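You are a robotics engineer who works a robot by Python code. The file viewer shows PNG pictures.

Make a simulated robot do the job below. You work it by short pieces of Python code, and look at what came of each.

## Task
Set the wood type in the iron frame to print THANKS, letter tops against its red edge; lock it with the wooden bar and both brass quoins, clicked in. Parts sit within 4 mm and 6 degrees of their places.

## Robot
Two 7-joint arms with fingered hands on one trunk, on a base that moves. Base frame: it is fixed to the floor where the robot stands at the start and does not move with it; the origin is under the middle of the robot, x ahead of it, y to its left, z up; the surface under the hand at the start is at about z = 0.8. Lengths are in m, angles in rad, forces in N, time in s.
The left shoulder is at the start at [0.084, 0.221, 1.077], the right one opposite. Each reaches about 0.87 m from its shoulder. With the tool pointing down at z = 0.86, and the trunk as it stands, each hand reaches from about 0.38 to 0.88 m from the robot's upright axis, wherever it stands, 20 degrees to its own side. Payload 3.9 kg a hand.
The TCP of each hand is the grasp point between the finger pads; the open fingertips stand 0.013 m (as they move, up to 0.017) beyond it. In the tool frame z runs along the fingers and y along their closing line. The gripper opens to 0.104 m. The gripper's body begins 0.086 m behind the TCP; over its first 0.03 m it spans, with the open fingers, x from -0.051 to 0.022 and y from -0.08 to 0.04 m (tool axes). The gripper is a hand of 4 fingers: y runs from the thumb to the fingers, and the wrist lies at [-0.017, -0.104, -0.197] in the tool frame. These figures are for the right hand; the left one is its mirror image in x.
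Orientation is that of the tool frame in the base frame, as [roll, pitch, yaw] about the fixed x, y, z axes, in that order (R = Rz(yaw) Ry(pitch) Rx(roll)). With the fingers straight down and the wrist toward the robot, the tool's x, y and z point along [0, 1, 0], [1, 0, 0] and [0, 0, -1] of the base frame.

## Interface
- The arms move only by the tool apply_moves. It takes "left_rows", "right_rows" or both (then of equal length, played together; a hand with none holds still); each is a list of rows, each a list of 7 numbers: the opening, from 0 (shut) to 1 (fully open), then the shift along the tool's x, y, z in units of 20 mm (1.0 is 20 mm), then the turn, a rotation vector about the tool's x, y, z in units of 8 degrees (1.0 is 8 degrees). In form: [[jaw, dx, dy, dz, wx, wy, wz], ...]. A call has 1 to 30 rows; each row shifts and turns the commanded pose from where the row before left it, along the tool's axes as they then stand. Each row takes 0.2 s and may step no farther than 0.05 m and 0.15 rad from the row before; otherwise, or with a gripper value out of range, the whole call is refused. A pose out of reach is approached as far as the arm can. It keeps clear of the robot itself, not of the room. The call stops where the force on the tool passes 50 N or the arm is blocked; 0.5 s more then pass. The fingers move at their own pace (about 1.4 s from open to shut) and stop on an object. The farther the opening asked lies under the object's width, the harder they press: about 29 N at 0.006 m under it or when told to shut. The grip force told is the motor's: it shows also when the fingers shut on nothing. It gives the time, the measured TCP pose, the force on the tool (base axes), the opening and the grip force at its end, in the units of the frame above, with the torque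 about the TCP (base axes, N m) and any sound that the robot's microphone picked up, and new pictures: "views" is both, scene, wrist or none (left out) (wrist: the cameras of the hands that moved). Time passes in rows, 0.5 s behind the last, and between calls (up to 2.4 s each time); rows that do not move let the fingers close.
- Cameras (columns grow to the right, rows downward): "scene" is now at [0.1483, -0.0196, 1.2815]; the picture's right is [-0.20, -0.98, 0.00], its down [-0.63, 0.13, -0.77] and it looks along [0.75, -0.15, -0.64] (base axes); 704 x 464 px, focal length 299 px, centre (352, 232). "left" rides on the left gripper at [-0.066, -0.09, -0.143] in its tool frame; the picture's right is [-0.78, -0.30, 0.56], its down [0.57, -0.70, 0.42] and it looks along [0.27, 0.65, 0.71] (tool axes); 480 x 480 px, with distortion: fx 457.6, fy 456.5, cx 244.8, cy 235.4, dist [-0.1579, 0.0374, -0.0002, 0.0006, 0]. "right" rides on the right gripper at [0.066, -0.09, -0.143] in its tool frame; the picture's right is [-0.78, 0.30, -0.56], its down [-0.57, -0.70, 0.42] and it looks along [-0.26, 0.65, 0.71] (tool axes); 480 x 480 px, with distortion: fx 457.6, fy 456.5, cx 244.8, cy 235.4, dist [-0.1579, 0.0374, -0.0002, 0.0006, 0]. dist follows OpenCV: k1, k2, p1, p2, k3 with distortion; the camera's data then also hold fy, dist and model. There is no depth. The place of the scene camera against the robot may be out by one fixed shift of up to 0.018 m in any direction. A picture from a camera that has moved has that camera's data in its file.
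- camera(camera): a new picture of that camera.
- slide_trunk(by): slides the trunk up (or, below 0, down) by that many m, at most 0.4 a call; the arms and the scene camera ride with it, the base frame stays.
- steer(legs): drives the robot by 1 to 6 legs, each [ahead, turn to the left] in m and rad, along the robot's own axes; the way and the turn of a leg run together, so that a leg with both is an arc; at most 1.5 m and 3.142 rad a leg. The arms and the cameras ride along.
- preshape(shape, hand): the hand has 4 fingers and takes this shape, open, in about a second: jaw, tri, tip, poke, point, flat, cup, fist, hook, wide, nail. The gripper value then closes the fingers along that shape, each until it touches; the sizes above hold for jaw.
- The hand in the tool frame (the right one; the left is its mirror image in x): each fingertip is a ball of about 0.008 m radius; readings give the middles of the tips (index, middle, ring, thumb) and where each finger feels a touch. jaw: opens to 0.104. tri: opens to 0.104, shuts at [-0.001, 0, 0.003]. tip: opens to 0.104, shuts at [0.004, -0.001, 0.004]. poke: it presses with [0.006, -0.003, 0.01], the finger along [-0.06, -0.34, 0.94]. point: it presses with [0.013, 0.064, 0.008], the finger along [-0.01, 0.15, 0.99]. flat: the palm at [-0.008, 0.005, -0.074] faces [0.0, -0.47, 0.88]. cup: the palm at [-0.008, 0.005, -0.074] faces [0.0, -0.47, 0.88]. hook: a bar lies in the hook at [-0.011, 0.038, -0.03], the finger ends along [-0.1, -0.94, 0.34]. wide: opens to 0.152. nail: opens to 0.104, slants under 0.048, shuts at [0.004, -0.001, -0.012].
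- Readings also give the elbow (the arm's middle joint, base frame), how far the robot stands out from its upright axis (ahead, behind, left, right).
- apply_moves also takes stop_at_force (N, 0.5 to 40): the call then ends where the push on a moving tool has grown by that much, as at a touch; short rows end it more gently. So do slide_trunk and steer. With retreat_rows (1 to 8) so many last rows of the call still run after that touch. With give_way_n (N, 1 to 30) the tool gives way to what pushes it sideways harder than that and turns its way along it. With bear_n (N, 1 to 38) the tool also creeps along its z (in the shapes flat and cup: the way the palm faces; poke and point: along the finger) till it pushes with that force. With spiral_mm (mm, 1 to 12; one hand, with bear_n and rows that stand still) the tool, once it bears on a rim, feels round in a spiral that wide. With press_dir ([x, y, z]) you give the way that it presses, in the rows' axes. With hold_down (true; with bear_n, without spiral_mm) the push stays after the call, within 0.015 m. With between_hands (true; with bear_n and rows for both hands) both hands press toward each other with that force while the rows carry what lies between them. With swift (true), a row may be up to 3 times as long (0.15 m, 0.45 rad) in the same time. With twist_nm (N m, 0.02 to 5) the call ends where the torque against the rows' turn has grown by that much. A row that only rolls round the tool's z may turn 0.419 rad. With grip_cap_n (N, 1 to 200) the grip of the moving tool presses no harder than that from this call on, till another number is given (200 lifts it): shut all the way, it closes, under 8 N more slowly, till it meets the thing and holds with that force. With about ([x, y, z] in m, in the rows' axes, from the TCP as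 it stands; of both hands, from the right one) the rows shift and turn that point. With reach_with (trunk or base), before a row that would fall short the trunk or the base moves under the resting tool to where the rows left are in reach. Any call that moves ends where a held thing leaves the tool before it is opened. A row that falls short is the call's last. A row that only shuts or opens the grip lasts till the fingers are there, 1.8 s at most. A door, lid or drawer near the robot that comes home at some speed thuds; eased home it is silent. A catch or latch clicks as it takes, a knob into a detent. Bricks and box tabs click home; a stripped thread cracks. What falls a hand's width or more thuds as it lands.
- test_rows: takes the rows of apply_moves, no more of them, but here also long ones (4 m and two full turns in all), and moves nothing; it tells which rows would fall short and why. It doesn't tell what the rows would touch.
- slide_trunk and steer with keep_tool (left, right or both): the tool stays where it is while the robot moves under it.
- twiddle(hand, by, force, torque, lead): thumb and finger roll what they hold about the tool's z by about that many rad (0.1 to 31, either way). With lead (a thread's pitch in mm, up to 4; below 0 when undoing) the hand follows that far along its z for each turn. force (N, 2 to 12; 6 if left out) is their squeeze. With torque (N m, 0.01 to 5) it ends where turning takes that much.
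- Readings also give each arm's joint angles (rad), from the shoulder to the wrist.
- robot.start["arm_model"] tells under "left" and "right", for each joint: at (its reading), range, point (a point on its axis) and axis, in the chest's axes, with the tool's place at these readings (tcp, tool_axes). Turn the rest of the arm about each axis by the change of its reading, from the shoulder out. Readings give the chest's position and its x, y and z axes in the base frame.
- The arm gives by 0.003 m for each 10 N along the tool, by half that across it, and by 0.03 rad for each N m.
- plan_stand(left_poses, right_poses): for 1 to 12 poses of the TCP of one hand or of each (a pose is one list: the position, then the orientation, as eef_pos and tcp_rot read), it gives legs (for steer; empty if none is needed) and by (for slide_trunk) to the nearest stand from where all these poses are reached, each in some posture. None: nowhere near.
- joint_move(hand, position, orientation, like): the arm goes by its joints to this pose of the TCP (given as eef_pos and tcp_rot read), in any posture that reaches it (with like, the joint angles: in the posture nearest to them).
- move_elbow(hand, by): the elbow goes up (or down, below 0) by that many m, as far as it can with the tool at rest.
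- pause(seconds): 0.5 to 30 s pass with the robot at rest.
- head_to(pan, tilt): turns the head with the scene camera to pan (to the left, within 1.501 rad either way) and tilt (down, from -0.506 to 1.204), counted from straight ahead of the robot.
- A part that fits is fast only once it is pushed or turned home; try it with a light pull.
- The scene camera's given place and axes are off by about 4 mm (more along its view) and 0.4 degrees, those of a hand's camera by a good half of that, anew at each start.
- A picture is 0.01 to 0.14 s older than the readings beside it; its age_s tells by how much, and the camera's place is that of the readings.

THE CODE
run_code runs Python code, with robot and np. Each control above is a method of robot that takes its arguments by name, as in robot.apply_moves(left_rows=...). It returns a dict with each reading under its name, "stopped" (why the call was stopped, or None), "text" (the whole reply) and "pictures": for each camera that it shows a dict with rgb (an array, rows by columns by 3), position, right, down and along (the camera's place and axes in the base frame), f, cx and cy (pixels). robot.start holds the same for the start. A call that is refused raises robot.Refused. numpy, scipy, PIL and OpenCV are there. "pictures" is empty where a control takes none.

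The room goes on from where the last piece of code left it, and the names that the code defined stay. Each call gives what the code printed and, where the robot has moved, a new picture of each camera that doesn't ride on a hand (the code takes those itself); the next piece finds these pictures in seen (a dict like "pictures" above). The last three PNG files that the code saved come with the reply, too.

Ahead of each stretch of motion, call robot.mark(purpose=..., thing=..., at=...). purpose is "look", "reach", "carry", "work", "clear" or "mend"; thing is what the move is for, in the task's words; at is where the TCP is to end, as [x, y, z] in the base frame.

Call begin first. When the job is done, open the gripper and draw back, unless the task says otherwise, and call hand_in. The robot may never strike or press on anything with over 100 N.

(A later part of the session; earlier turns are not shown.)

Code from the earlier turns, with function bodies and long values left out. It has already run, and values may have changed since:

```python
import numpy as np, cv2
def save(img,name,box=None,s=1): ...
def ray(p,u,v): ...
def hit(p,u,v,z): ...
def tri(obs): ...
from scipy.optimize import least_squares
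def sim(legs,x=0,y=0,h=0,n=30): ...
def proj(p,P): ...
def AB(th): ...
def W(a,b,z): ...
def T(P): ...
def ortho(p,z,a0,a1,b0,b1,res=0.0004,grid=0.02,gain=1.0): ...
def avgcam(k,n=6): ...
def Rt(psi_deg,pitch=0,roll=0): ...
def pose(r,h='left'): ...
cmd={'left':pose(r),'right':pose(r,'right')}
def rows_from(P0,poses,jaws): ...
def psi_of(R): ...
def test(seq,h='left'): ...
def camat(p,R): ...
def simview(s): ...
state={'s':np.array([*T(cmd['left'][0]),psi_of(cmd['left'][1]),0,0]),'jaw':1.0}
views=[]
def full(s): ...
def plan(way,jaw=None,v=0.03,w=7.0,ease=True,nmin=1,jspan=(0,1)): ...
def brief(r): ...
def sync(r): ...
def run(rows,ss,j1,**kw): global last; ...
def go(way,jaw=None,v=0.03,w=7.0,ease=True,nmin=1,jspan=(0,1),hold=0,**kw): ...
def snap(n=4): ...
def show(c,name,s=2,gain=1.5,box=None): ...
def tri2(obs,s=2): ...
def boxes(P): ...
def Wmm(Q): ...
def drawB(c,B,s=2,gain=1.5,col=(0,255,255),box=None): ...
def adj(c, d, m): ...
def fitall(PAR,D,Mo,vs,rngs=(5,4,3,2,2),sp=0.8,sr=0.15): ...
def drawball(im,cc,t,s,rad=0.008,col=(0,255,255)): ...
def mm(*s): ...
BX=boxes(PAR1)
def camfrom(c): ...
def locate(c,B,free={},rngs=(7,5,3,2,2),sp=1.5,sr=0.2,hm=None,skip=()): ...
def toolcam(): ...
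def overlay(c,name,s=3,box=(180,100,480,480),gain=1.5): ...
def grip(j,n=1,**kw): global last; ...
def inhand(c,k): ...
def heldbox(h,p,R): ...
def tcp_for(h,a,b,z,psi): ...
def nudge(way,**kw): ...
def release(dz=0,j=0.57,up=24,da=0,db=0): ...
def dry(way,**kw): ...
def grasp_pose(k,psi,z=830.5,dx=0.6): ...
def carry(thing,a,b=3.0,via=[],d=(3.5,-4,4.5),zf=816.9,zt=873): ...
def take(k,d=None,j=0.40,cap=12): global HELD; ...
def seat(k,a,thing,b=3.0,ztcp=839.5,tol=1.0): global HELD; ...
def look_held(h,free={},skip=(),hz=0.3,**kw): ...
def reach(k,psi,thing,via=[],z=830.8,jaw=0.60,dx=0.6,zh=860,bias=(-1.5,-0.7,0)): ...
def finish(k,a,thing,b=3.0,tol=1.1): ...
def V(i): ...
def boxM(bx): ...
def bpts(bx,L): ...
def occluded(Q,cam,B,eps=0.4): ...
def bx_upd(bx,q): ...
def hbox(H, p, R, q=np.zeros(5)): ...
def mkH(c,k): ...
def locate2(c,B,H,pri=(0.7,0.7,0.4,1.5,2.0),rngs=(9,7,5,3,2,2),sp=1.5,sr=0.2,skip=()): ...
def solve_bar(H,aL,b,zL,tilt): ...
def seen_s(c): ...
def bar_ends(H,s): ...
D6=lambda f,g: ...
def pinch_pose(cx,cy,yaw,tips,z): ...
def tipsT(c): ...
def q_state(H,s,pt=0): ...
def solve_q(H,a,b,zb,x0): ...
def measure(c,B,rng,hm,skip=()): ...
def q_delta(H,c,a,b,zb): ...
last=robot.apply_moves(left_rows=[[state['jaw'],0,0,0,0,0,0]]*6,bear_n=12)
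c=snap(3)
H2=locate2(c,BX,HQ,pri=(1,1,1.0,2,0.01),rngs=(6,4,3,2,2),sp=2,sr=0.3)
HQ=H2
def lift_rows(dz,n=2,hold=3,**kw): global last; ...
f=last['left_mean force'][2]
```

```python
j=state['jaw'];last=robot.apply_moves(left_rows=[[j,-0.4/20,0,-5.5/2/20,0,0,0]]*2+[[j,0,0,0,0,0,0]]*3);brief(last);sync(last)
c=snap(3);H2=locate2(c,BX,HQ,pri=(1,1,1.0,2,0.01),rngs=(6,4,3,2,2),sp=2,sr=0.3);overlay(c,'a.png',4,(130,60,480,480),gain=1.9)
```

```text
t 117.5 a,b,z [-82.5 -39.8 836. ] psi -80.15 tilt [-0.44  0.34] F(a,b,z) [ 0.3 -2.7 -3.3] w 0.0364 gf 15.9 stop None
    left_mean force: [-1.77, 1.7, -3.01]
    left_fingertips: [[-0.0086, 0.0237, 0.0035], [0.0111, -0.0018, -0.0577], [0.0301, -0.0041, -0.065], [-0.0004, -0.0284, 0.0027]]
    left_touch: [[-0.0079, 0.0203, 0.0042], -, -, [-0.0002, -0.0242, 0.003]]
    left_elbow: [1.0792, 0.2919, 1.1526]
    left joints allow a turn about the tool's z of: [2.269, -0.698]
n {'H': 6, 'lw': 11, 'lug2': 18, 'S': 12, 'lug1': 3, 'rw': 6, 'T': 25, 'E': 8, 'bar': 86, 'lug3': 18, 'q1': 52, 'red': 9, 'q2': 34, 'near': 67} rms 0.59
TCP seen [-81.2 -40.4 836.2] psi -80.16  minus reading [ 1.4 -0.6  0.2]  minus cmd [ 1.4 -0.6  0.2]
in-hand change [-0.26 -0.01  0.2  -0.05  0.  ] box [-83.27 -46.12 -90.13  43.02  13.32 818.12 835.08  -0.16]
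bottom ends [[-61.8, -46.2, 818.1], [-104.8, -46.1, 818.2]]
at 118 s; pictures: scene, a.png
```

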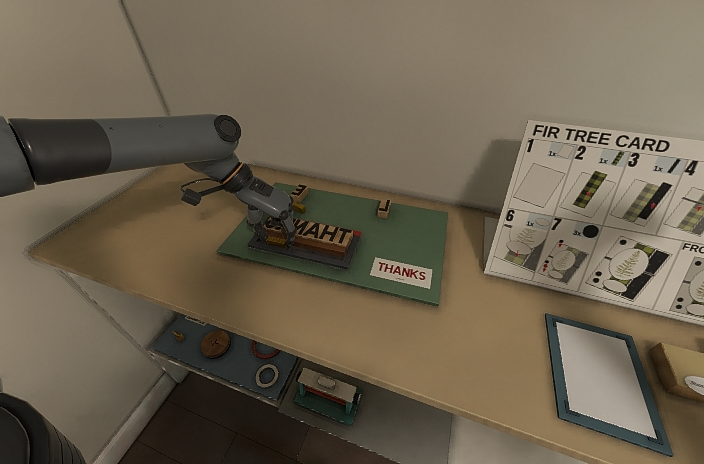

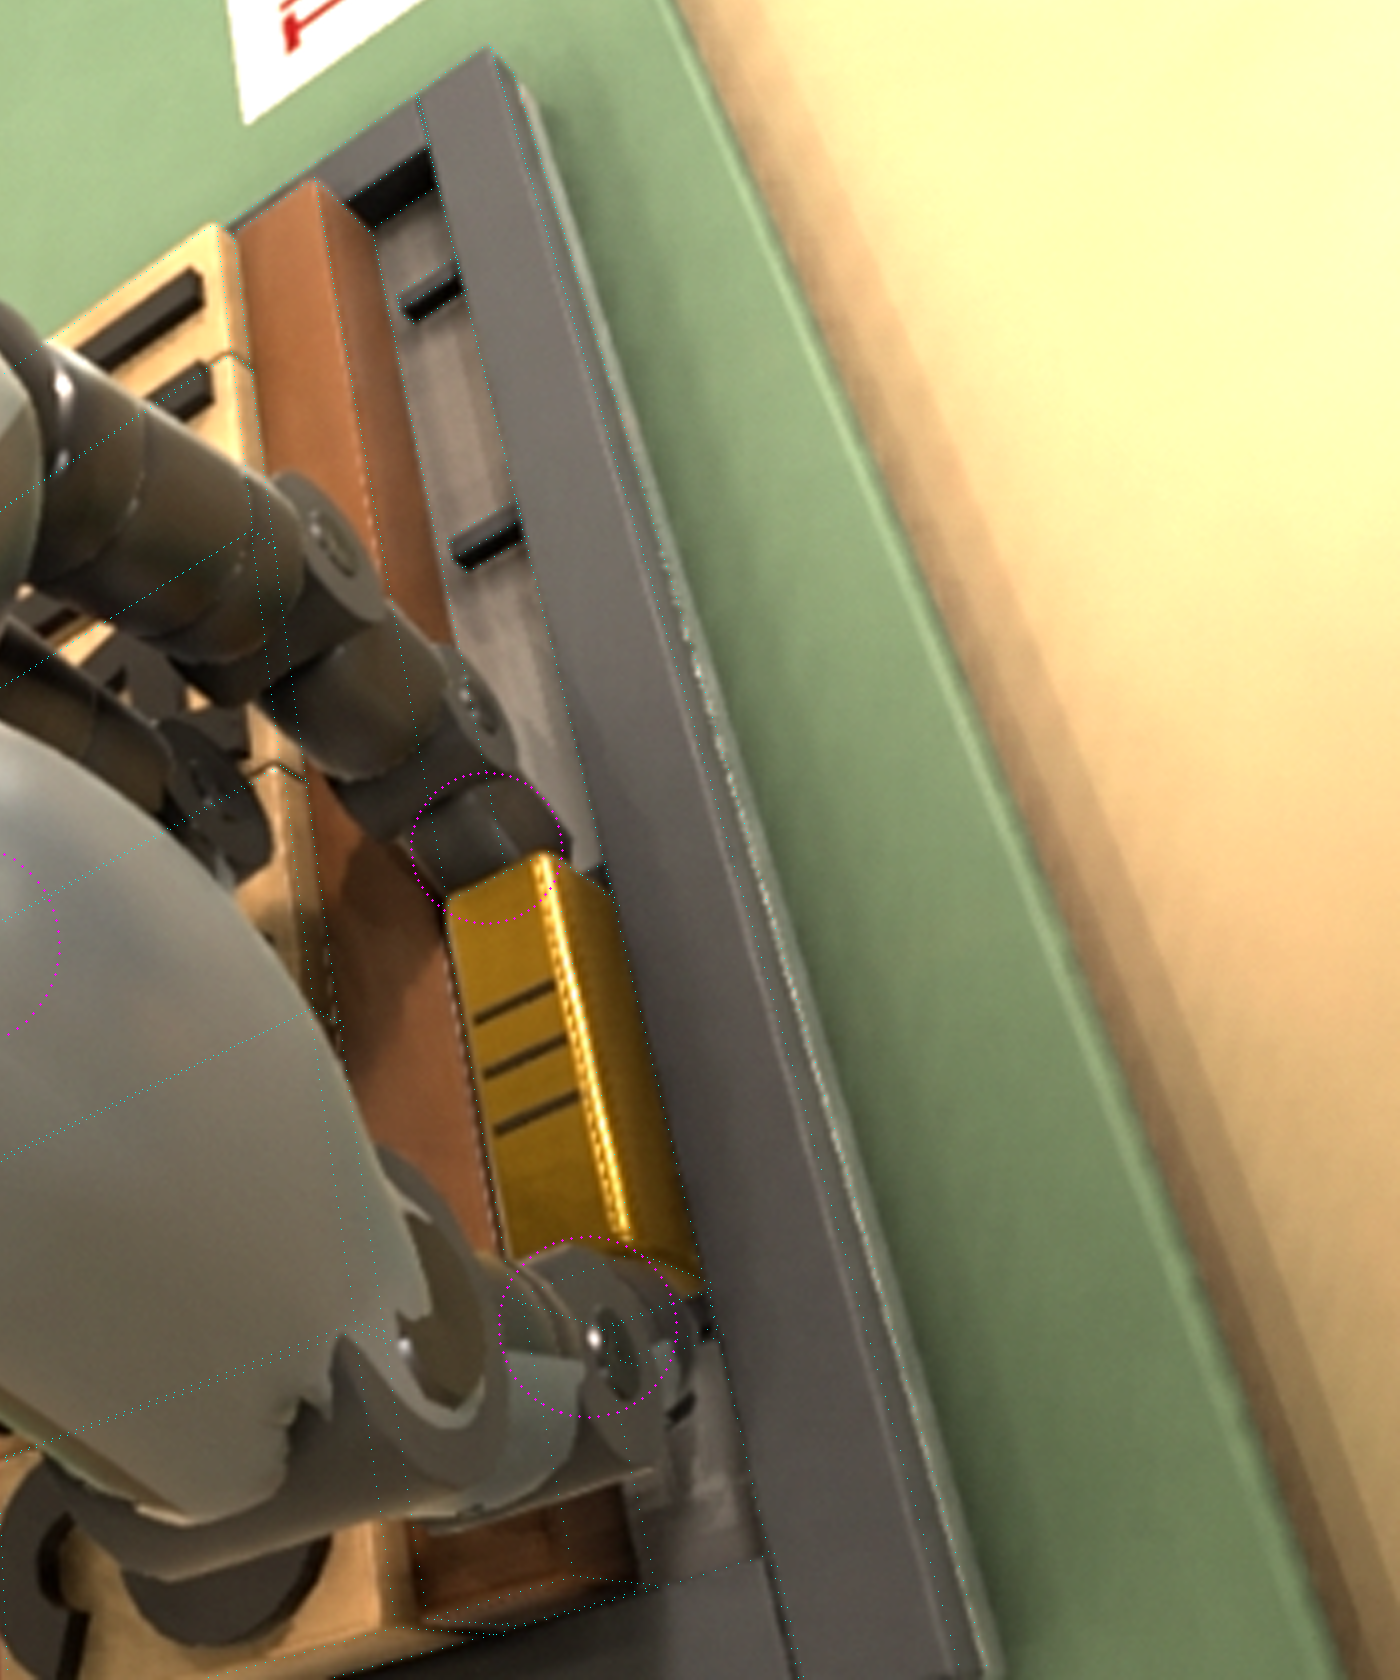

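```python
HQ=H2
lift_rows(1.5,n=1)
c=snap(3);H2=locate2(c,BX,HQ,pri=(1,1,1.0,2,0.01),rngs=(6,4,3,2,2),sp=2,sr=0.3)
```

```text
t 118.4 a,b,z [-82.8 -39.8 837. ] psi -80.15 tilt [-0.44  0.4 ] F(a,b,z) [ 0.7 -2.  -5.5] w 0.036 gf 13.7 stop None
    left_mean force: [-1.07, 1.78, -5.67]
    left_fingertips: [[-0.0086, 0.0237, 0.0035], [0.0111, -0.0018, -0.0577], [0.0301, -0.0041, -0.065], [0.0005, -0.0302, 0.0029]]
    left_touch: [[-0.0085, 0.0194, 0.0039], -, -, [-0.0003, -0.0241, 0.0028]]
    left_elbow: [1.0807, 0.2897, 1.1503]
    left joints allow a turn about the tool's z of: [2.269, -0.698]
n {'H': 6, 'lw': 10, 'lug2': 18, 'S': 12, 'lug1': 3, 'rw': 6, 'T': 24, 'E': 9, 'bar': 86, 'lug3': 18, 'q1': 54, 'red': 8, 'q2': 35, 'near': 69} rms 0.60
TCP seen [-80.9 -40.4 836.8] psi -80.11  minus reading [ 1.9 -0.6 -0.2]  minus cmd [ 1.9 -0.6 -0.2]
in-hand change [-0.25 -0.61 -0.17 -0.12 -0.  ] box [-83.52 -46.46 -89.97  43.02  13.32 818.8  835.77  -0.19]
bottom ends [[-62.0, -46.4, 818.7], [-105.1, -46.5, 818.9]]
at 118 s; pictures: scene
```

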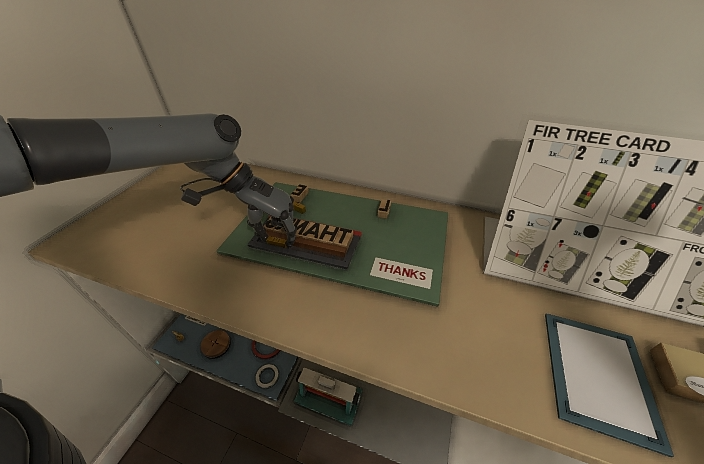

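```python
s=state['s'];robot.mark(purpose="clear",thing="first brass quoin",at=W(s[0],s[1],s[2]+0.028).tolist())
def letgo(down=2.7,j=0.48,up=30):
    global last
    j0=state['jaw']
    rows=[[j0,0,0,down/20,0,0,0],[j,0,0,0,0,0,0],[j,-1.0/20,0.15/20,0,0,0,0],[j,0,0,-up*0.35/20,0,0,0],[j,0,0,-up*0.65/20,0,0,0]]
    last=robot.apply_moves(left_rows=rows);state['jaw']=j;brief(last);sync(last);state['s'][4:]=0;cmd['left']=(cmd['left'][0],Rt(state['s'][3]))
letgo()
BX['q2']=(-83.0,-45.9,-90,43.0,13.3,816.9,833.9)
c=snap(3);locate(c,BX,free={'q2':(1,1,1.5,1),'bar':(1,1,0.5,0.3)},rngs=(6,4,3,2,2),sp=2,sr=0.3);overlay(c,'a.png',3,(0,0,480,480),gain=1.7)
bx=BX['q1'];print(bx)
g=pinch_pose(bx[0],bx[1],bx[2],[[-0.0095,0.033,0.004],0,0,[0,-0.035,0.003]],830);print(np.round(g,1))
dry([mm(-90,40,872,-92),mm(g[0],g[1],855,g[3]),mm(*g),mm(g[0],g[1],860,g[3]),mm(20,-43,870,-80),mm(22,-41,834,-80)]);
```

```text
t 120.7 a,b,z [-84.3 -41.2 865.7] psi -80.26 tilt [-0.44  0.52] F(a,b,z) [-0.  -0.6  0.1] w 0.0415 gf 0.0 stop None
    left_fingertips: [[-0.0094, 0.0289, 0.0054], [0.0109, -0.0047, -0.0473], [0.0297, -0.0066, -0.0542], [0.0007, -0.0314, 0.0028]]
    left_elbow: [1.0774, 0.295, 1.1602]
    left joints allow a turn about the tool's z of: [2.269, -3.491]
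n {'K': 3, 'H': 4, 'lw': 12, 'lug2': 22, 'S': 14, 'lug1': 3, 'rw': 6, 'N': 7, 'lug0': 18, 'T': 22, 'E': 11, 'bar': 151, 'lug3': 22, 'q1': 40, 'red': 3, 'q2': 49, 'near': 62} rms 0.57
TCP seen [-82.2 -40.7 866.8] psi -80.20  minus reading [2.1 0.5 1.1]  minus cmd [2.1 0.5 1.1]
q2 [-83.1 -45.8 -90.2  43.   13.3 817.3 834.3]
bar [-31.  -29.9  89.8 197.5  15.9 817.  831.9]
(np.float64(-96.25426272346856), np.float64(88.03481035045267), np.float64(-106.83455080544962), np.float64(43.01851200125458), np.float64(13.316629443489234), np.float64(811.2693343424324), np.float64(828.2382446619208))
[-94.5  92.6 830.  -98.9]
15 left hand would fall short: row 5 (row 5: the arm is stretched; short by 0.005 m and 0.017 rad; another posture of the arm reaches the last pose; with reach_with the robot looks for a place from which the rows are in reach)
at 121 s; pictures: scene, a.png
```

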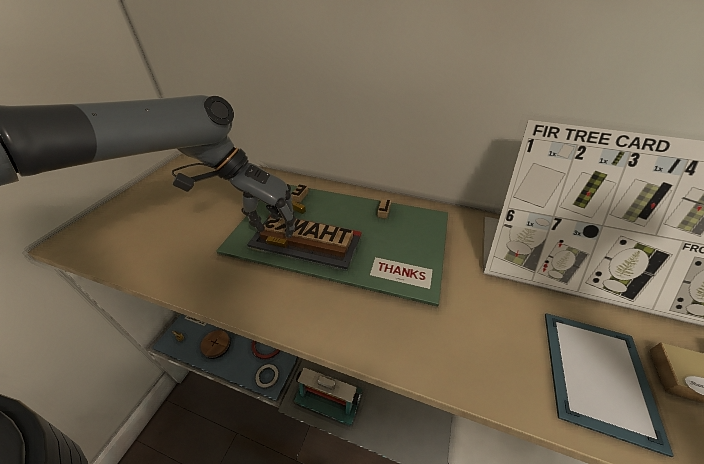

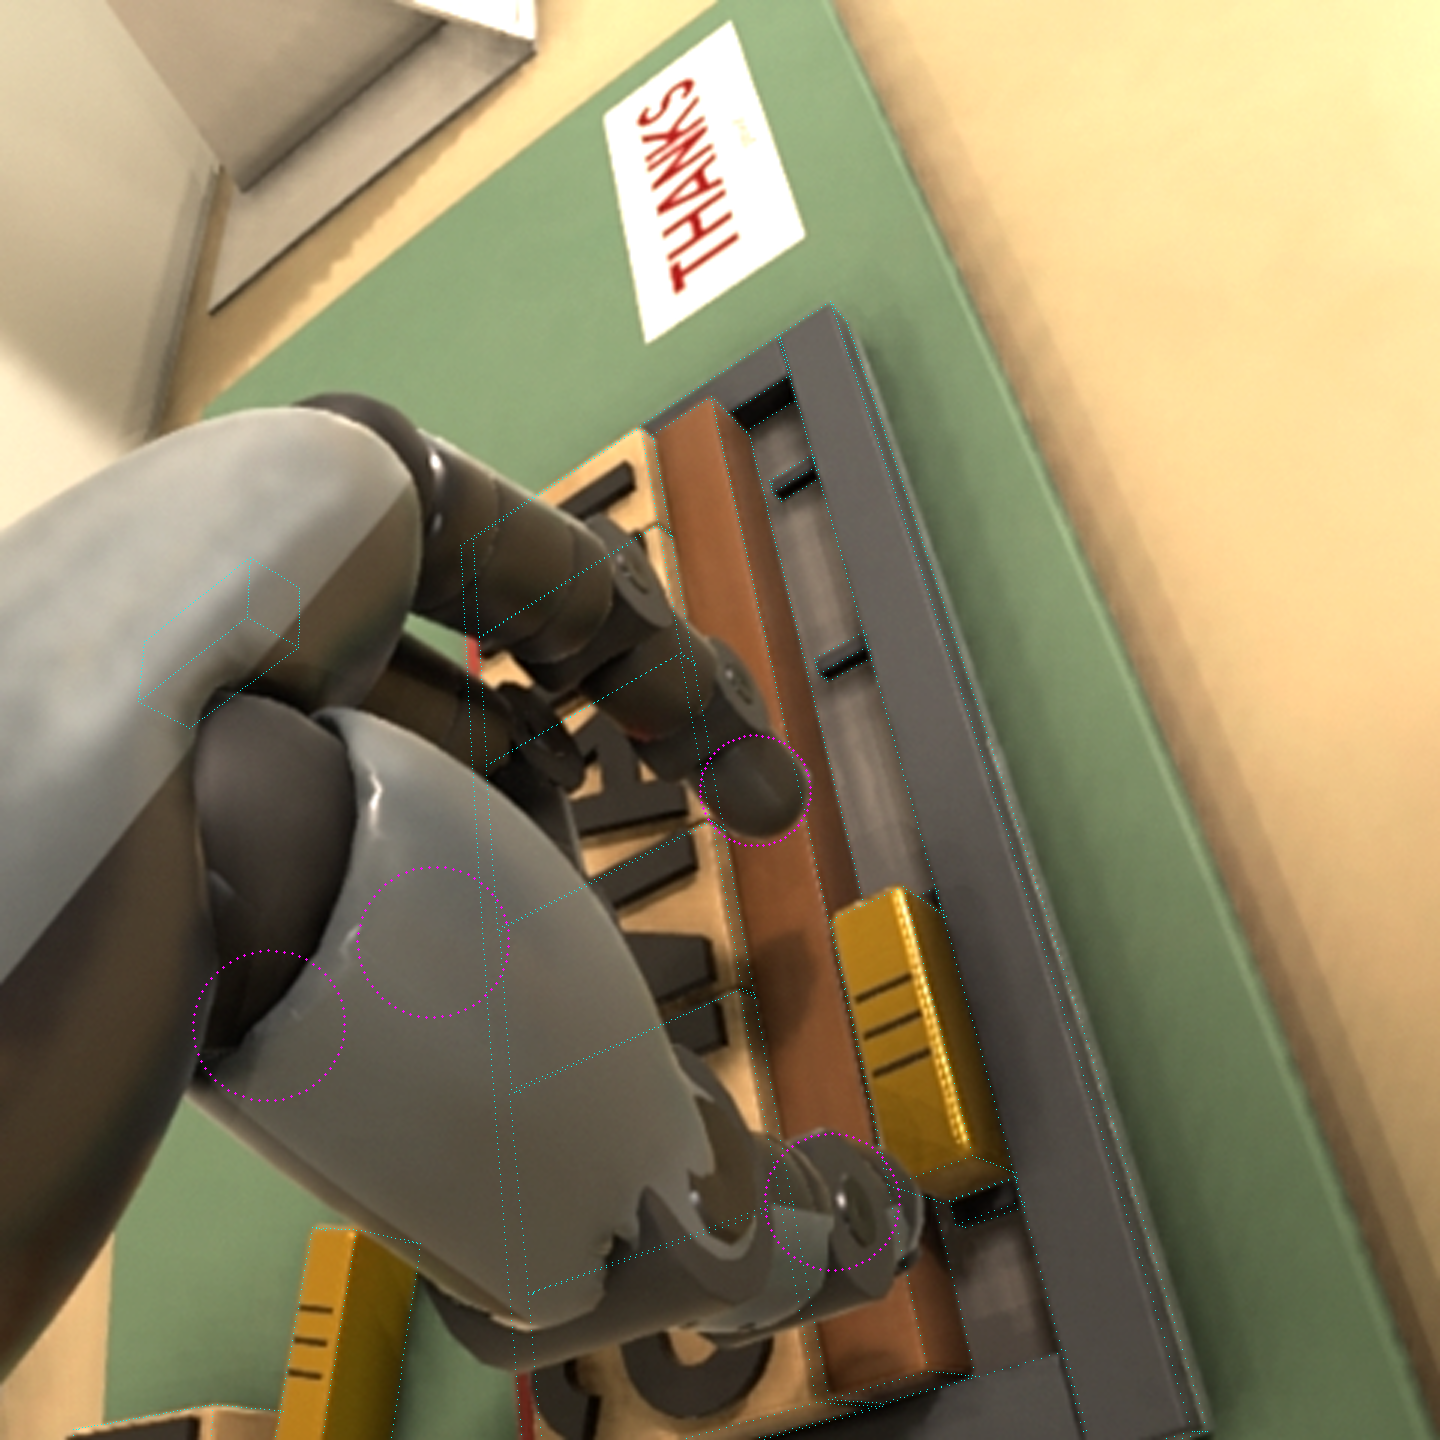

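```python
BX['q2']=views[-1]['BB']['q2'];BX['bar']=(-31.0,-30.0,89.9,197.5,15.9,816.9,831.8)
PI,RO=-1.0,6.0
def pinch_pose2(cx,cy,yaw,tips,zt):
    i,t=np.array(tips[0]),np.array(tips[3])
    def f(s):
        R=Rt(s[3],PI,RO);p=Wmm(np.array(s[:3]));I=T(p+R@i)*1000;Tt=T(p+R@t)*1000;d=I-Tt;m=(I+Tt)/2
        return [m[0]-cx,m[1]-cy,m[2]-zt,np.degrees(np.arctan2(-d[0],d[1]))-yaw]
    return least_squares(f,[cx,cy,zt,yaw+8]).x
bx=BX['q1'];g=pinch_pose2(bx[0],bx[1],bx[2]-1.0,[[-0.0095,0.033,0.004],0,0,[0,-0.035,0.003]],826.3);print(g.round(1))
dry([mm(-90,40,872,-92,PI,RO),mm(g[0],g[1]+4,855,g[3],PI,RO),mm(g[0],g[1]+4,g[2],g[3],PI,RO),mm(g[0],g[1],860,g[3],PI,RO),mm(20,-43,870,-80,PI,RO),mm(22,-41,834,-80,PI,RO)]);
```

```text
[ -94.6   92.2  830.3 -100. ]
15 every row is in reach
at 121 s; pictures: scene
```

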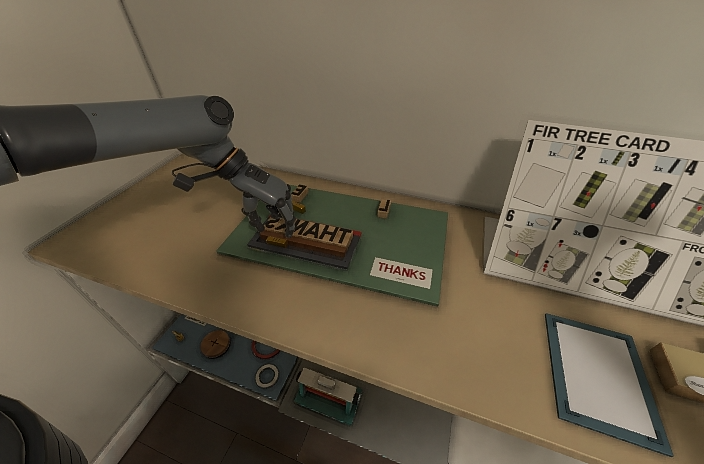

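```python
robot.mark(purpose="reach",thing="second brass quoin",at=Wmm(g[:3]).tolist())
go([mm(-91,55,870,-95,PI,RO),mm(g[0]-1.5,g[1]-0.5,848,g[3],PI,RO)],jaw=0.53,v=0.028,jspan=(0,0.6),hold=1)
c=snap(3);locate(c,BX,free={'q1':(1,1,1.5,0.1)},rngs=(8,6,4,3,2,2),sp=2,sr=0.3);overlay(c,'a.png',3,(0,0,480,480));print(tipsT(c))
def pinch_err(c,k):
    bx=c['BB'][k];u=np.array([-np.sin(np.radians(bx[2])),np.cos(np.radians(bx[2]))]);n=np.array([-u[1],u[0]])
    for nm,t in zip(('index','thumb'),tipsT(c)): d=t[:2]-np.array(bx[:2]);print(nm,'along %.1f left %.1f below top %.1f'%(d@u,d@n,bx[6]-t[2]+2.3))
    return u,n
u,n=pinch_err(c,'q1')
```

```text
t 122.7 a,b,z [-93.6  93.3 848.2] psi -99.86 tilt [-1.06  6.3 ] F(a,b,z) [0. 0. 0.] w 0.0547 gf 0.1 stop None
    left_fingertips: [[-0.0104, 0.0342, 0.0055], [0.0106, -0.0041, -0.0457], [0.0297, -0.0066, -0.0542], [0.0002, -0.0354, 0.0029]]
    left_elbow: [1.0655, 0.1016, 1.0903]
    left joints allow a turn about the tool's z of: [0.0, -1.222]
n {'K': 39, 'H': 52, 'lw': 2, 'q2': 8, 'lug2': 11, 'S': 31, 'N': 24, 'T': 57, 'E': 11, 'bar': 49, 'lug3': 11, 'A': 43, 'red': 231, 'q1': 65, 'near': 27} rms 0.69
TCP seen [-91.9  93.1 848.1] psi -99.82  minus reading [ 1.7 -0.2 -0.1]  minus cmd [4.2 1.4 0.1]
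q1 [ -96.1   87.7 -106.3   43.    13.3  811.3  828.2]
[array([-59.7,  77.6, 842.1]), array([-126.6,   99.6,  844.5])]
index along 37.8 left 0.6 below top -11.6
thumb along -32.6 left 2.9 below top -14.0
at 123 s; pictures: scene, a.png
```

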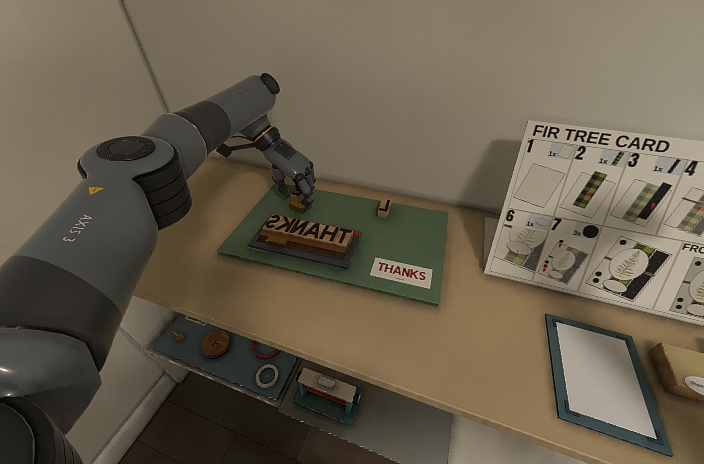

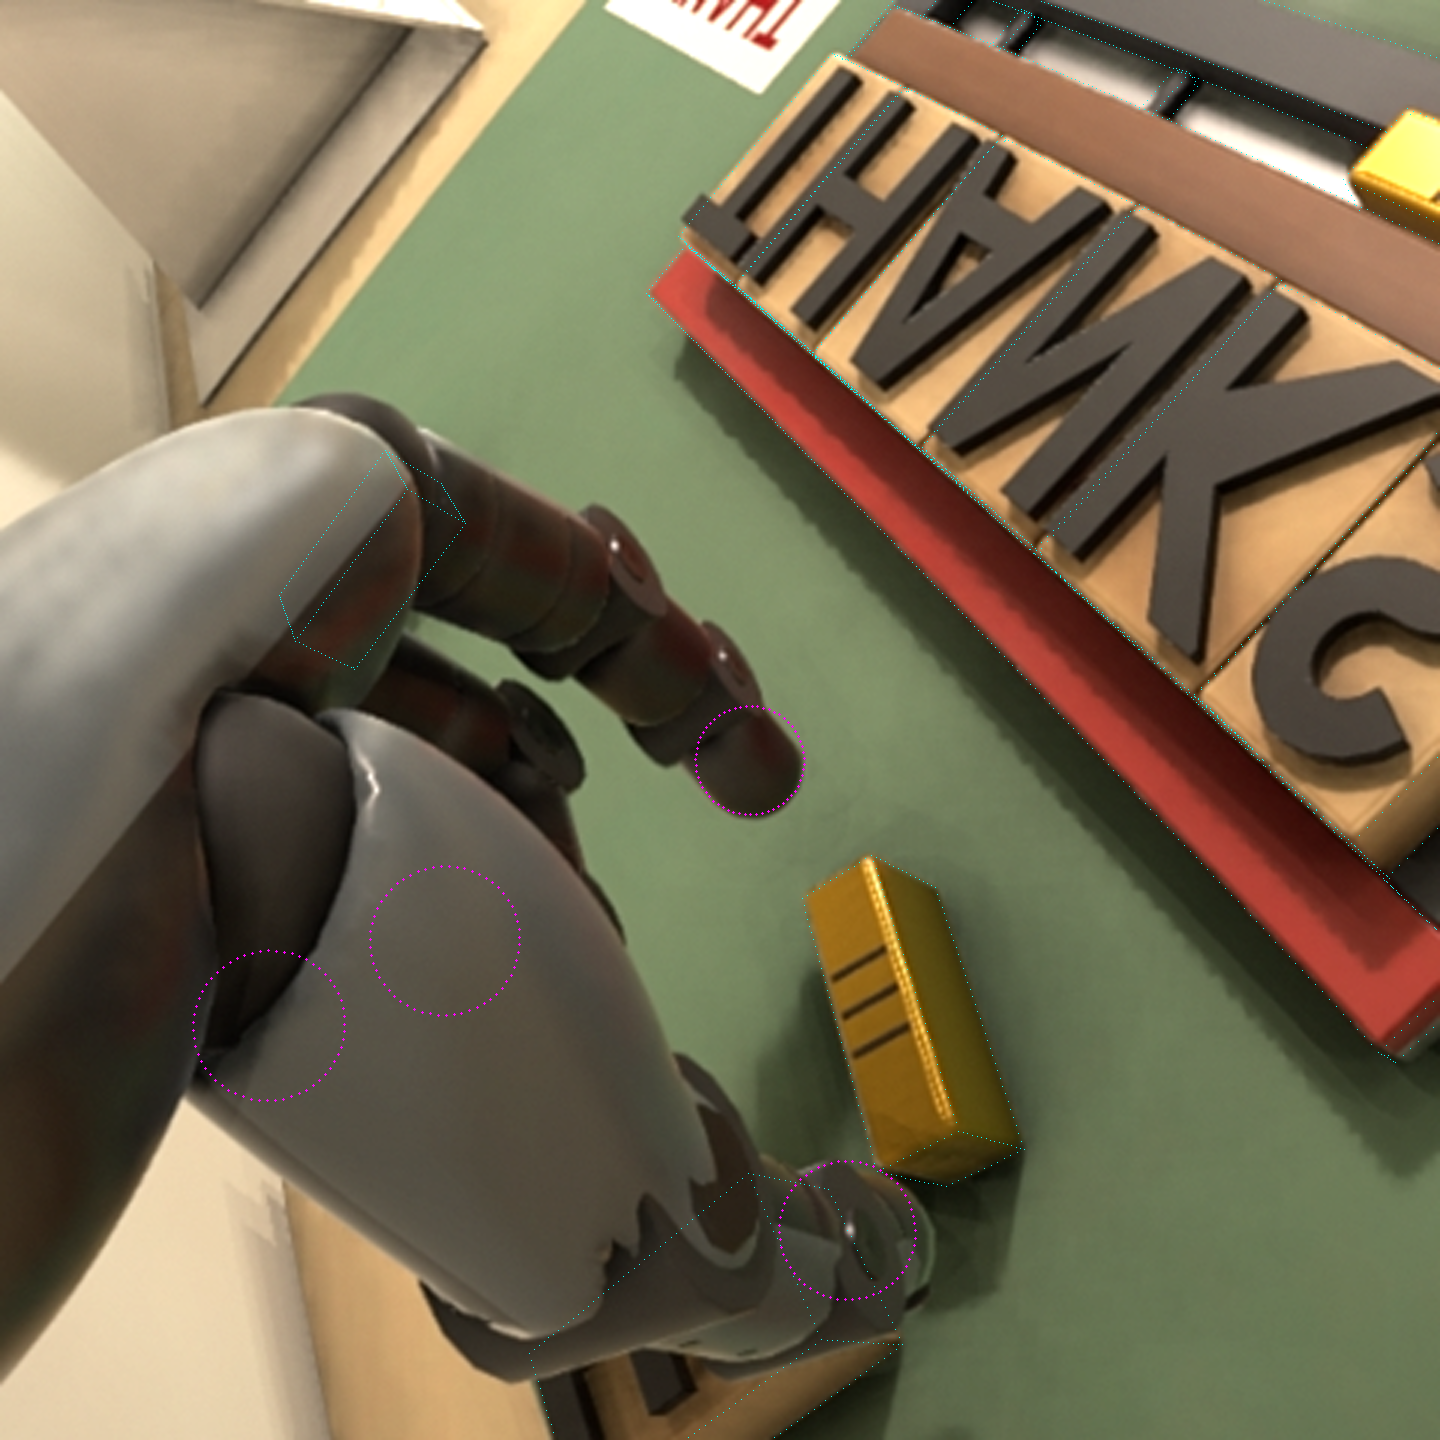

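```python
BX['q1']=views[-1]['BB']['q1']
nudge([(-2.6,-1.8,-8,1.3),(-2.6,-1.8,-17.5,1.3)],v=0.007,hold=1,stop_at_force=4)
c=snap(3);locate(c,BX,free={'q1':(1,1,1.5,0.1)},rngs=(6,4,3,2,2),sp=2,sr=0.3);overlay(c,'a.png',3,(0,0,480,480));u,n=pinch_err(c,'q1')
```

```text
t 124.2 a,b,z [-95.9  91.4 830.7] psi -98.94 tilt [-1.06  6.13] F(a,b,z) [-0.5  0.  -0.1] w 0.0547 gf 0.2 stop None
    left_fingertips: [[-0.0104, 0.0342, 0.0055], [0.0106, -0.0041, -0.0457], [0.0297, -0.0066, -0.0542], [0.0002, -0.0354, 0.0029]]
    left_elbow: [1.0717, 0.1086, 1.0843]
    left joints allow a turn about the tool's z of: [0.0, -1.222]
n {'K': 40, 'H': 31, 'lw': 6, 'q2': 11, 'lug2': 11, 'S': 32, 'N': 27, 'T': 35, 'E': 11, 'bar': 31, 'A': 50, 'red': 223, 'q1': 49, 'near': 9} rms 0.78
TCP seen [-94.1  89.9 828.9] psi -98.97  minus reading [ 1.9 -1.5 -1.8]  minus cmd [ 4.6 -0.  -1.6]
q1 [ -96.5   86.5 -106.    43.    13.3  811.2  828.2]
index along 36.7 left -1.5 below top 7.2
thumb along -33.8 left 0.1 below top 5.5
at 124 s; pictures: scene, a.png
```

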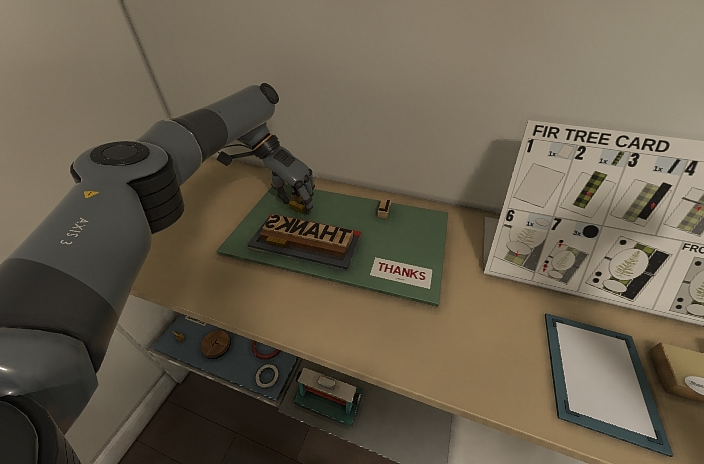

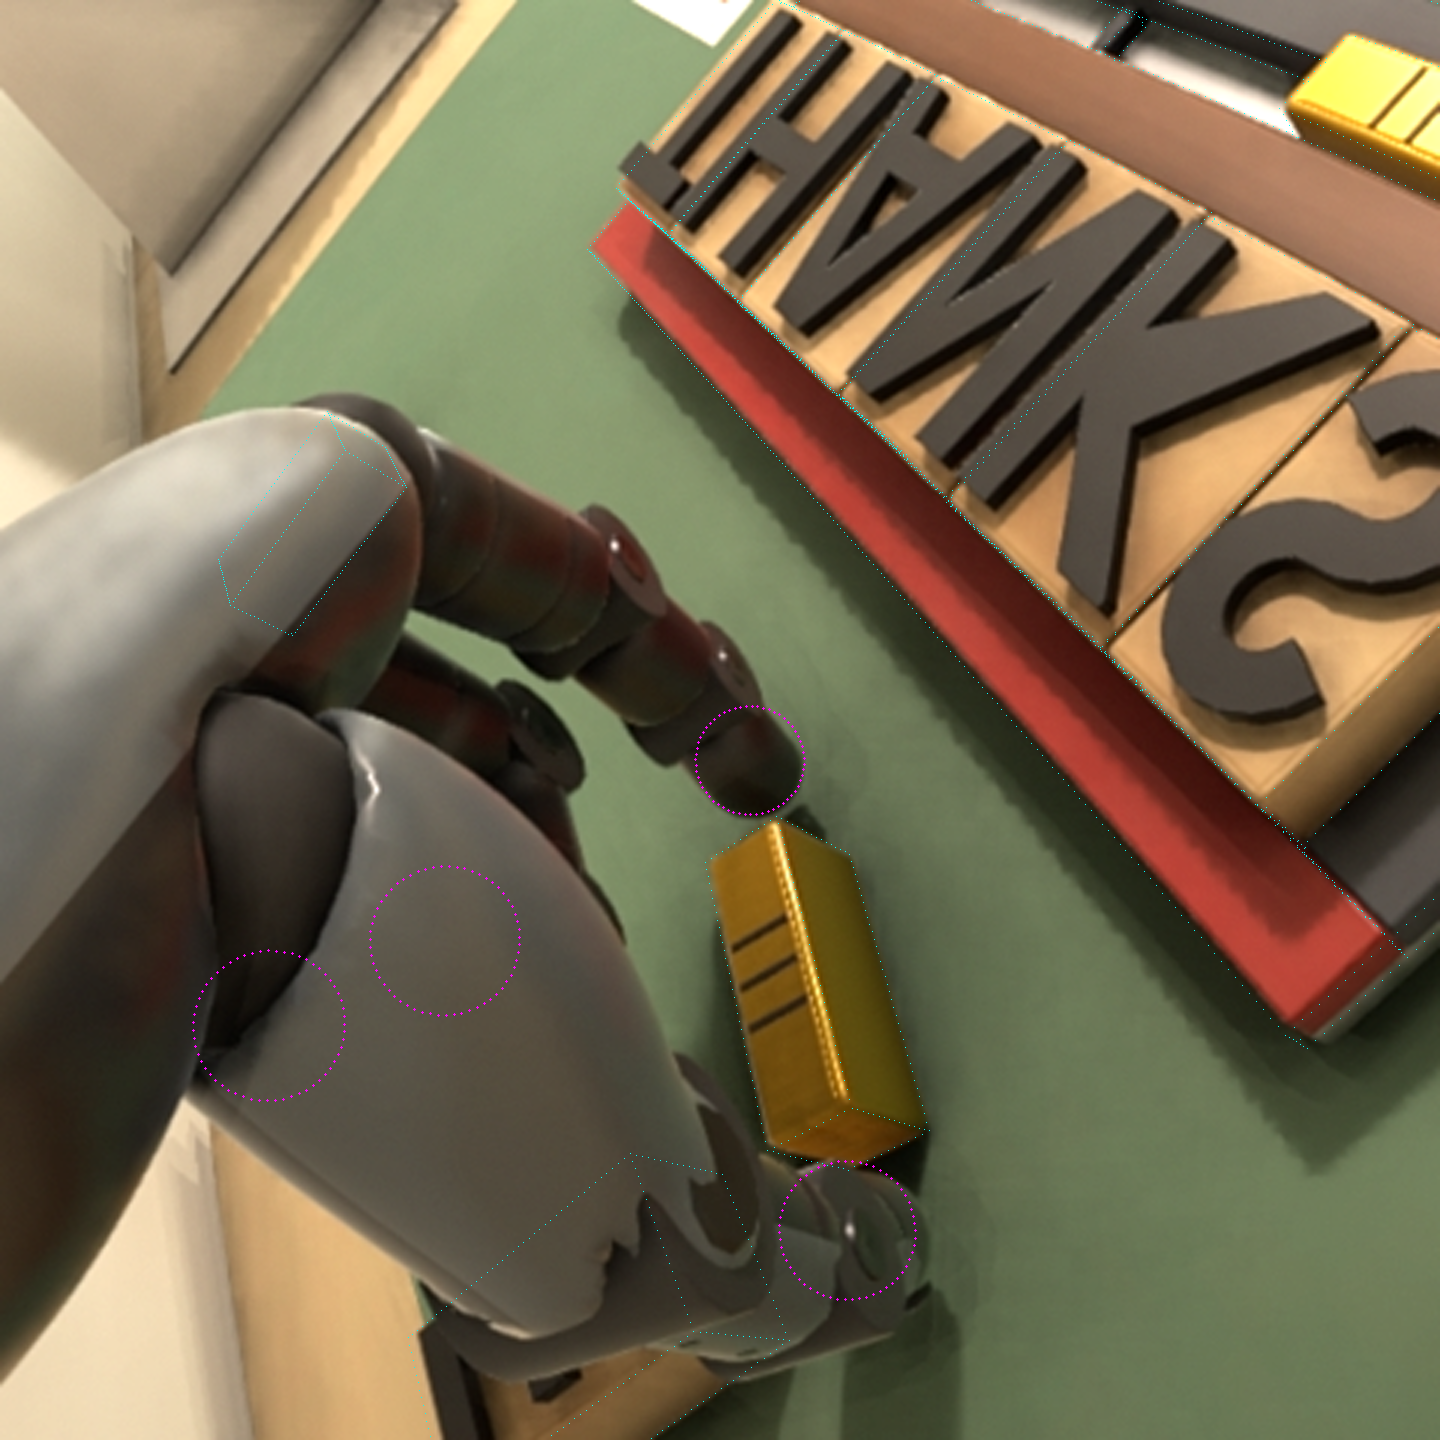

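```python
s=state['s']+np.r_[np.array((-0.5,0.3,1.3))/1000,0,0,0];rows=rows_from(cmd['left'],[(W(*s[:3]),Rt(*s[3:]))]*2,[0.50,0.32]);run(rows,[s],0.32,grip_cap_n=17)
_m2=measure
def measure(c,B,rng,hm,skip=()):
    cam=T(c['position'])*1000
    return [o for o in _m2(c,B,rng,hm,skip) if not (o[0]=='red' and cam[1]>0 and o[1][1]==-1)]
c=snap(3);locate(c,BX,free={'q1':(2,2,3,0.1)},rngs=(8,6,4,3,2,2),sp=1.5,sr=0.25);overlay(c,'a.png',3,(0,0,480,480));u,n=pinch_err(c,'q1');HQ=mkH(c,'q1');print(HQ)
```

```text
t 125.6 a,b,z [-96.7  91.5 831.2] psi -98.94 tilt [-1.06  6.13] F(a,b,z) [-0.2 -0.2  1.2] w 0.0391 gf 17.2 stop None
    left_fingertips: [[-0.0083, 0.0248, 0.0047], [0.0117, -0.0029, -0.0518], [0.0304, -0.0072, -0.0603], [0.0018, -0.0279, 0.0017]]
    left_touch: [[-0.0075, 0.021, 0.0038], -, -, [0.0015, -0.0226, 0.0018]]
    left_elbow: [1.0717, 0.1086, 1.0843]
    left joints allow a turn about the tool's z of: [0.0, -1.222]
n {'K': 29, 'H': 32, 'lw': 6, 'q2': 12, 'lug2': 10, 'S': 24, 'N': 19, 'T': 34, 'E': 10, 'bar': 32, 'A': 46, 'red': 82, 'q1': 44, 'near': 10} rms 0.77
TCP seen [-94.9  90.6 832.4] psi -99.02  minus reading [ 1.8 -0.9  1.2]  minus cmd [4.3 0.4 0.6]
q1 [ -96.6   89.7 -110.8   43.    13.3  811.3  828.2]
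index along 27.2 left -1.0 below top 3.1
thumb along -26.4 left -2.3 below top 0.2
{'k': 'q1', 'c': array([-2.58776831, -1.83294829, 12.4207918 ]), 'M': array([[-0.97214995, -0.20573072,  0.11224679],
       [-0.20456624,  0.97860725,  0.02192061],
       [-0.11435526, -0.00165178, -0.99343855]]), 'dims': (np.float64(43.01851200125458), np.float64(13.316629443489234), np.float64(16.968910319488373))}
at 126 s; pictures: scene, a.png
```

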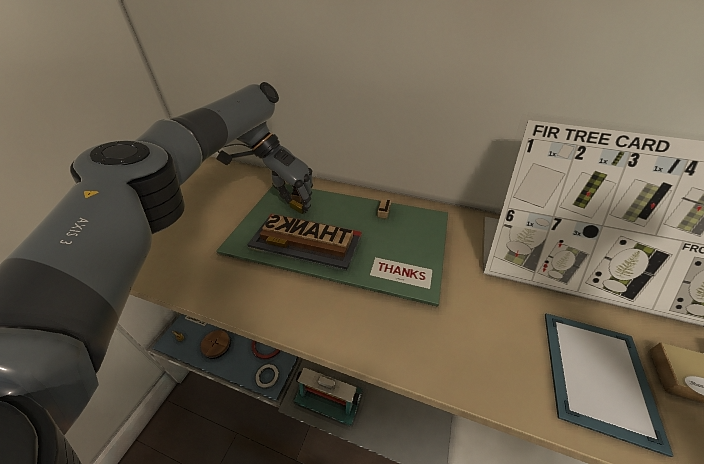

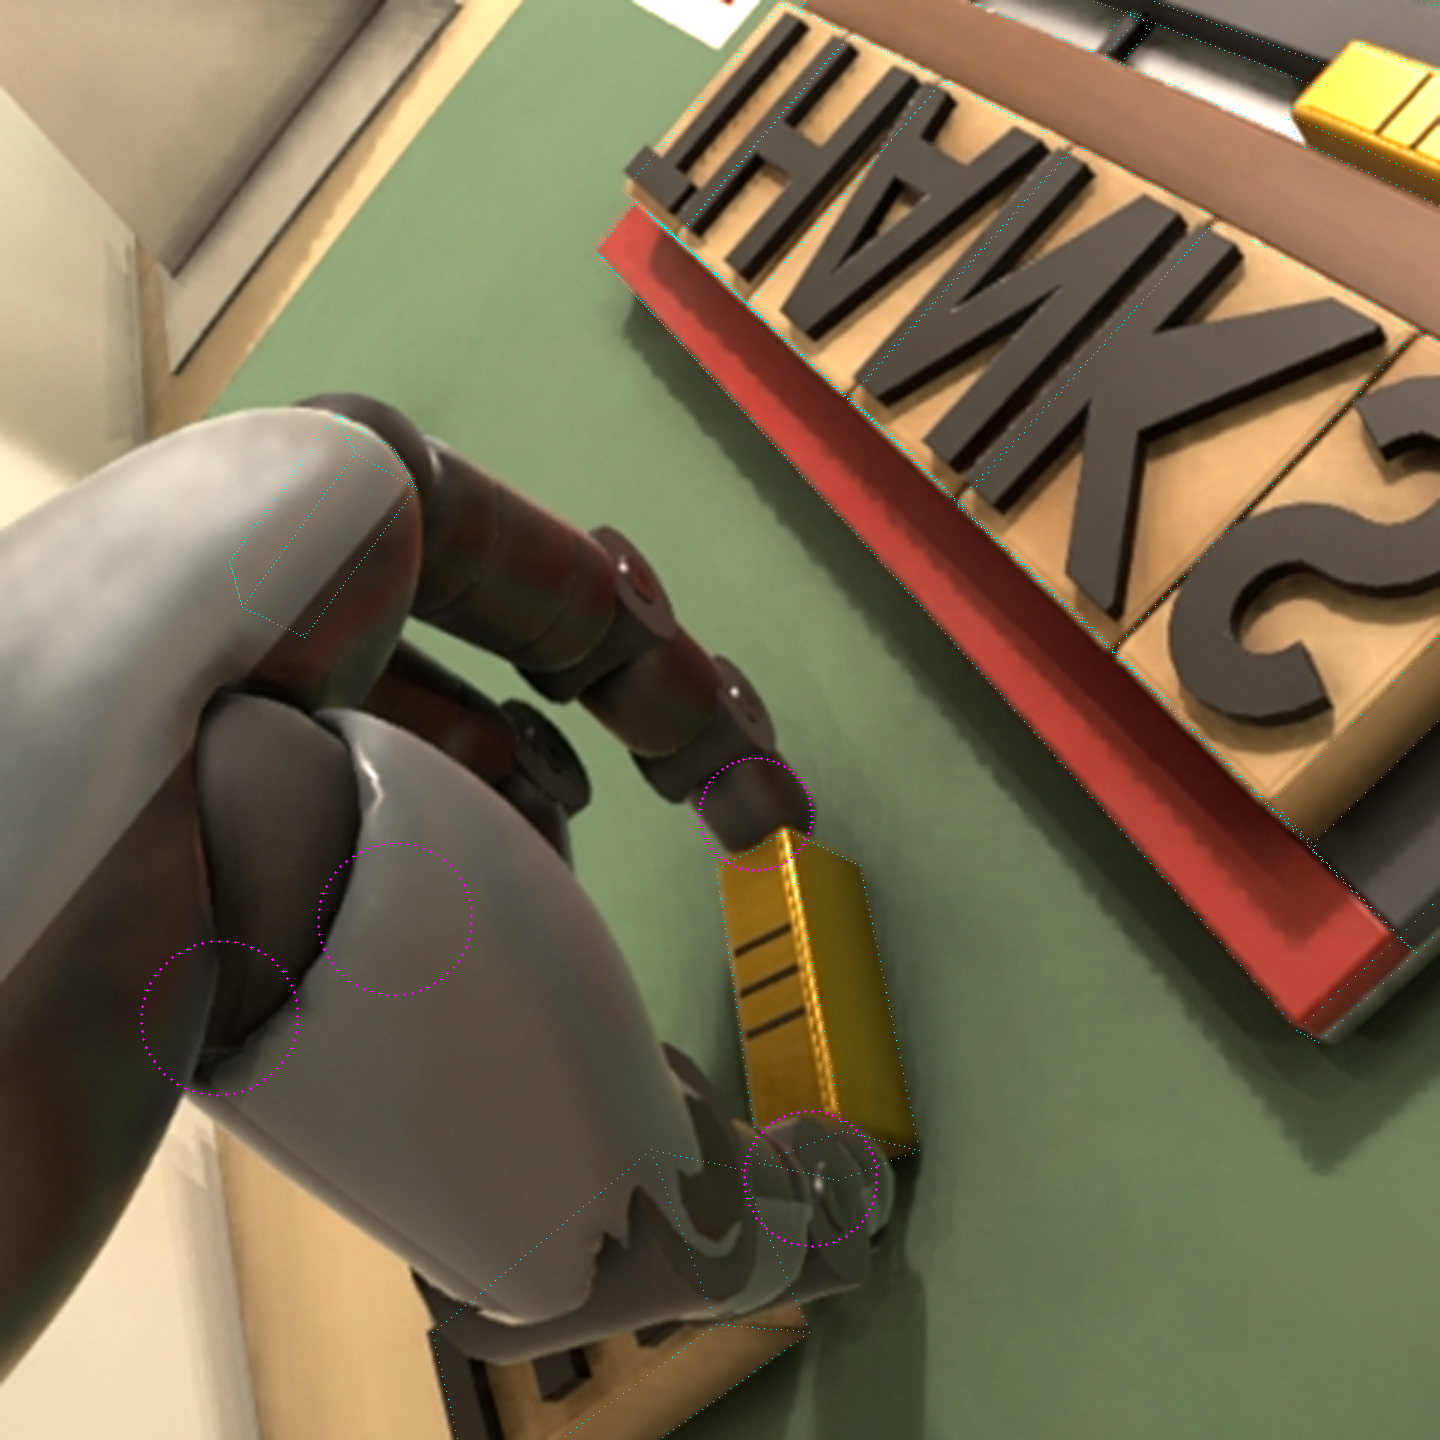

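```python
BX['q1']=views[-1]['BB']['q1']
HQ['c']=HQ['c']+np.array([-0.3,-0.4,-0.6])
def solve_q2(H,a,b,zb):
    def f(s):
        bx=q_state(H,[*s,RO],PI);return [bx[0]-a,bx[1]-b,bx[5]-zb,(bx[2]+180)%180-90]
    return least_squares(f,[a,b,zb+20,-78]).x
sF=solve_q2(HQ,21.5,-46.2,816.9);print(sF.round(1))
robot.mark(purpose="carry",thing="second brass quoin",at=Wmm(sF[:3]).tolist())
nudge([(0,-1,20)],v=0.008,hold=1)
c=snap(3);H2=locate2(c,BX,HQ,pri=(1.5,0.7,1.5,3,0.01),rngs=(8,6,4,3,2,2));overlay(c,'a.png',3,(0,0,480,480));print(H2['c'])
```

```text
[ 23.1 -44.2 837.5 -78.2]
t 126.7 a,b,z [-96.4  89.5 852.8] psi -98.94 tilt [-1.06  6.13] F(a,b,z) [ 0.3  0.4 -0.5] w 0.0383 gf 16.9 stop None
    left_fingertips: [[-0.0083, 0.0248, 0.0047], [0.0117, -0.0022, -0.0569], [0.0299, -0.0053, -0.0641], [0.0012, -0.0281, 0.002]]
    left_touch: [[-0.0081, 0.021, 0.004], -, -, [-0.0002, -0.0217, 0.0021]]
    left_elbow: [1.0773, 0.1212, 1.0947]
    left joints allow a turn about the tool's z of: [0.0, -1.222]
n {'K': 24, 'H': 32, 'lw': 4, 'q2': 10, 'lug2': 15, 'S': 21, 'rw': 2, 'N': 16, 'T': 46, 'E': 15, 'bar': 56, 'lug3': 15, 'A': 36, 'red': 82, 'q1': 47, 'near': 35} rms 0.75
TCP seen [-95.8  88.5 853.9] psi -98.98  minus reading [ 0.6 -0.9  1.1]  minus cmd [ 3.4 -0.6  2.1]
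in-hand change [ 0.01  0.78  1.36 -0.87 -0.  ] box [ -97.16   87.32 -109.92   43.02   13.32  831.98  848.95   -0.12]
bottom ends [[-76.9, 80.0, 831.9], [-117.4, 94.7, 832.0]]
[-2.91148352 -1.40586939 13.17837564]
at 127 s; pictures: scene, a.png
```

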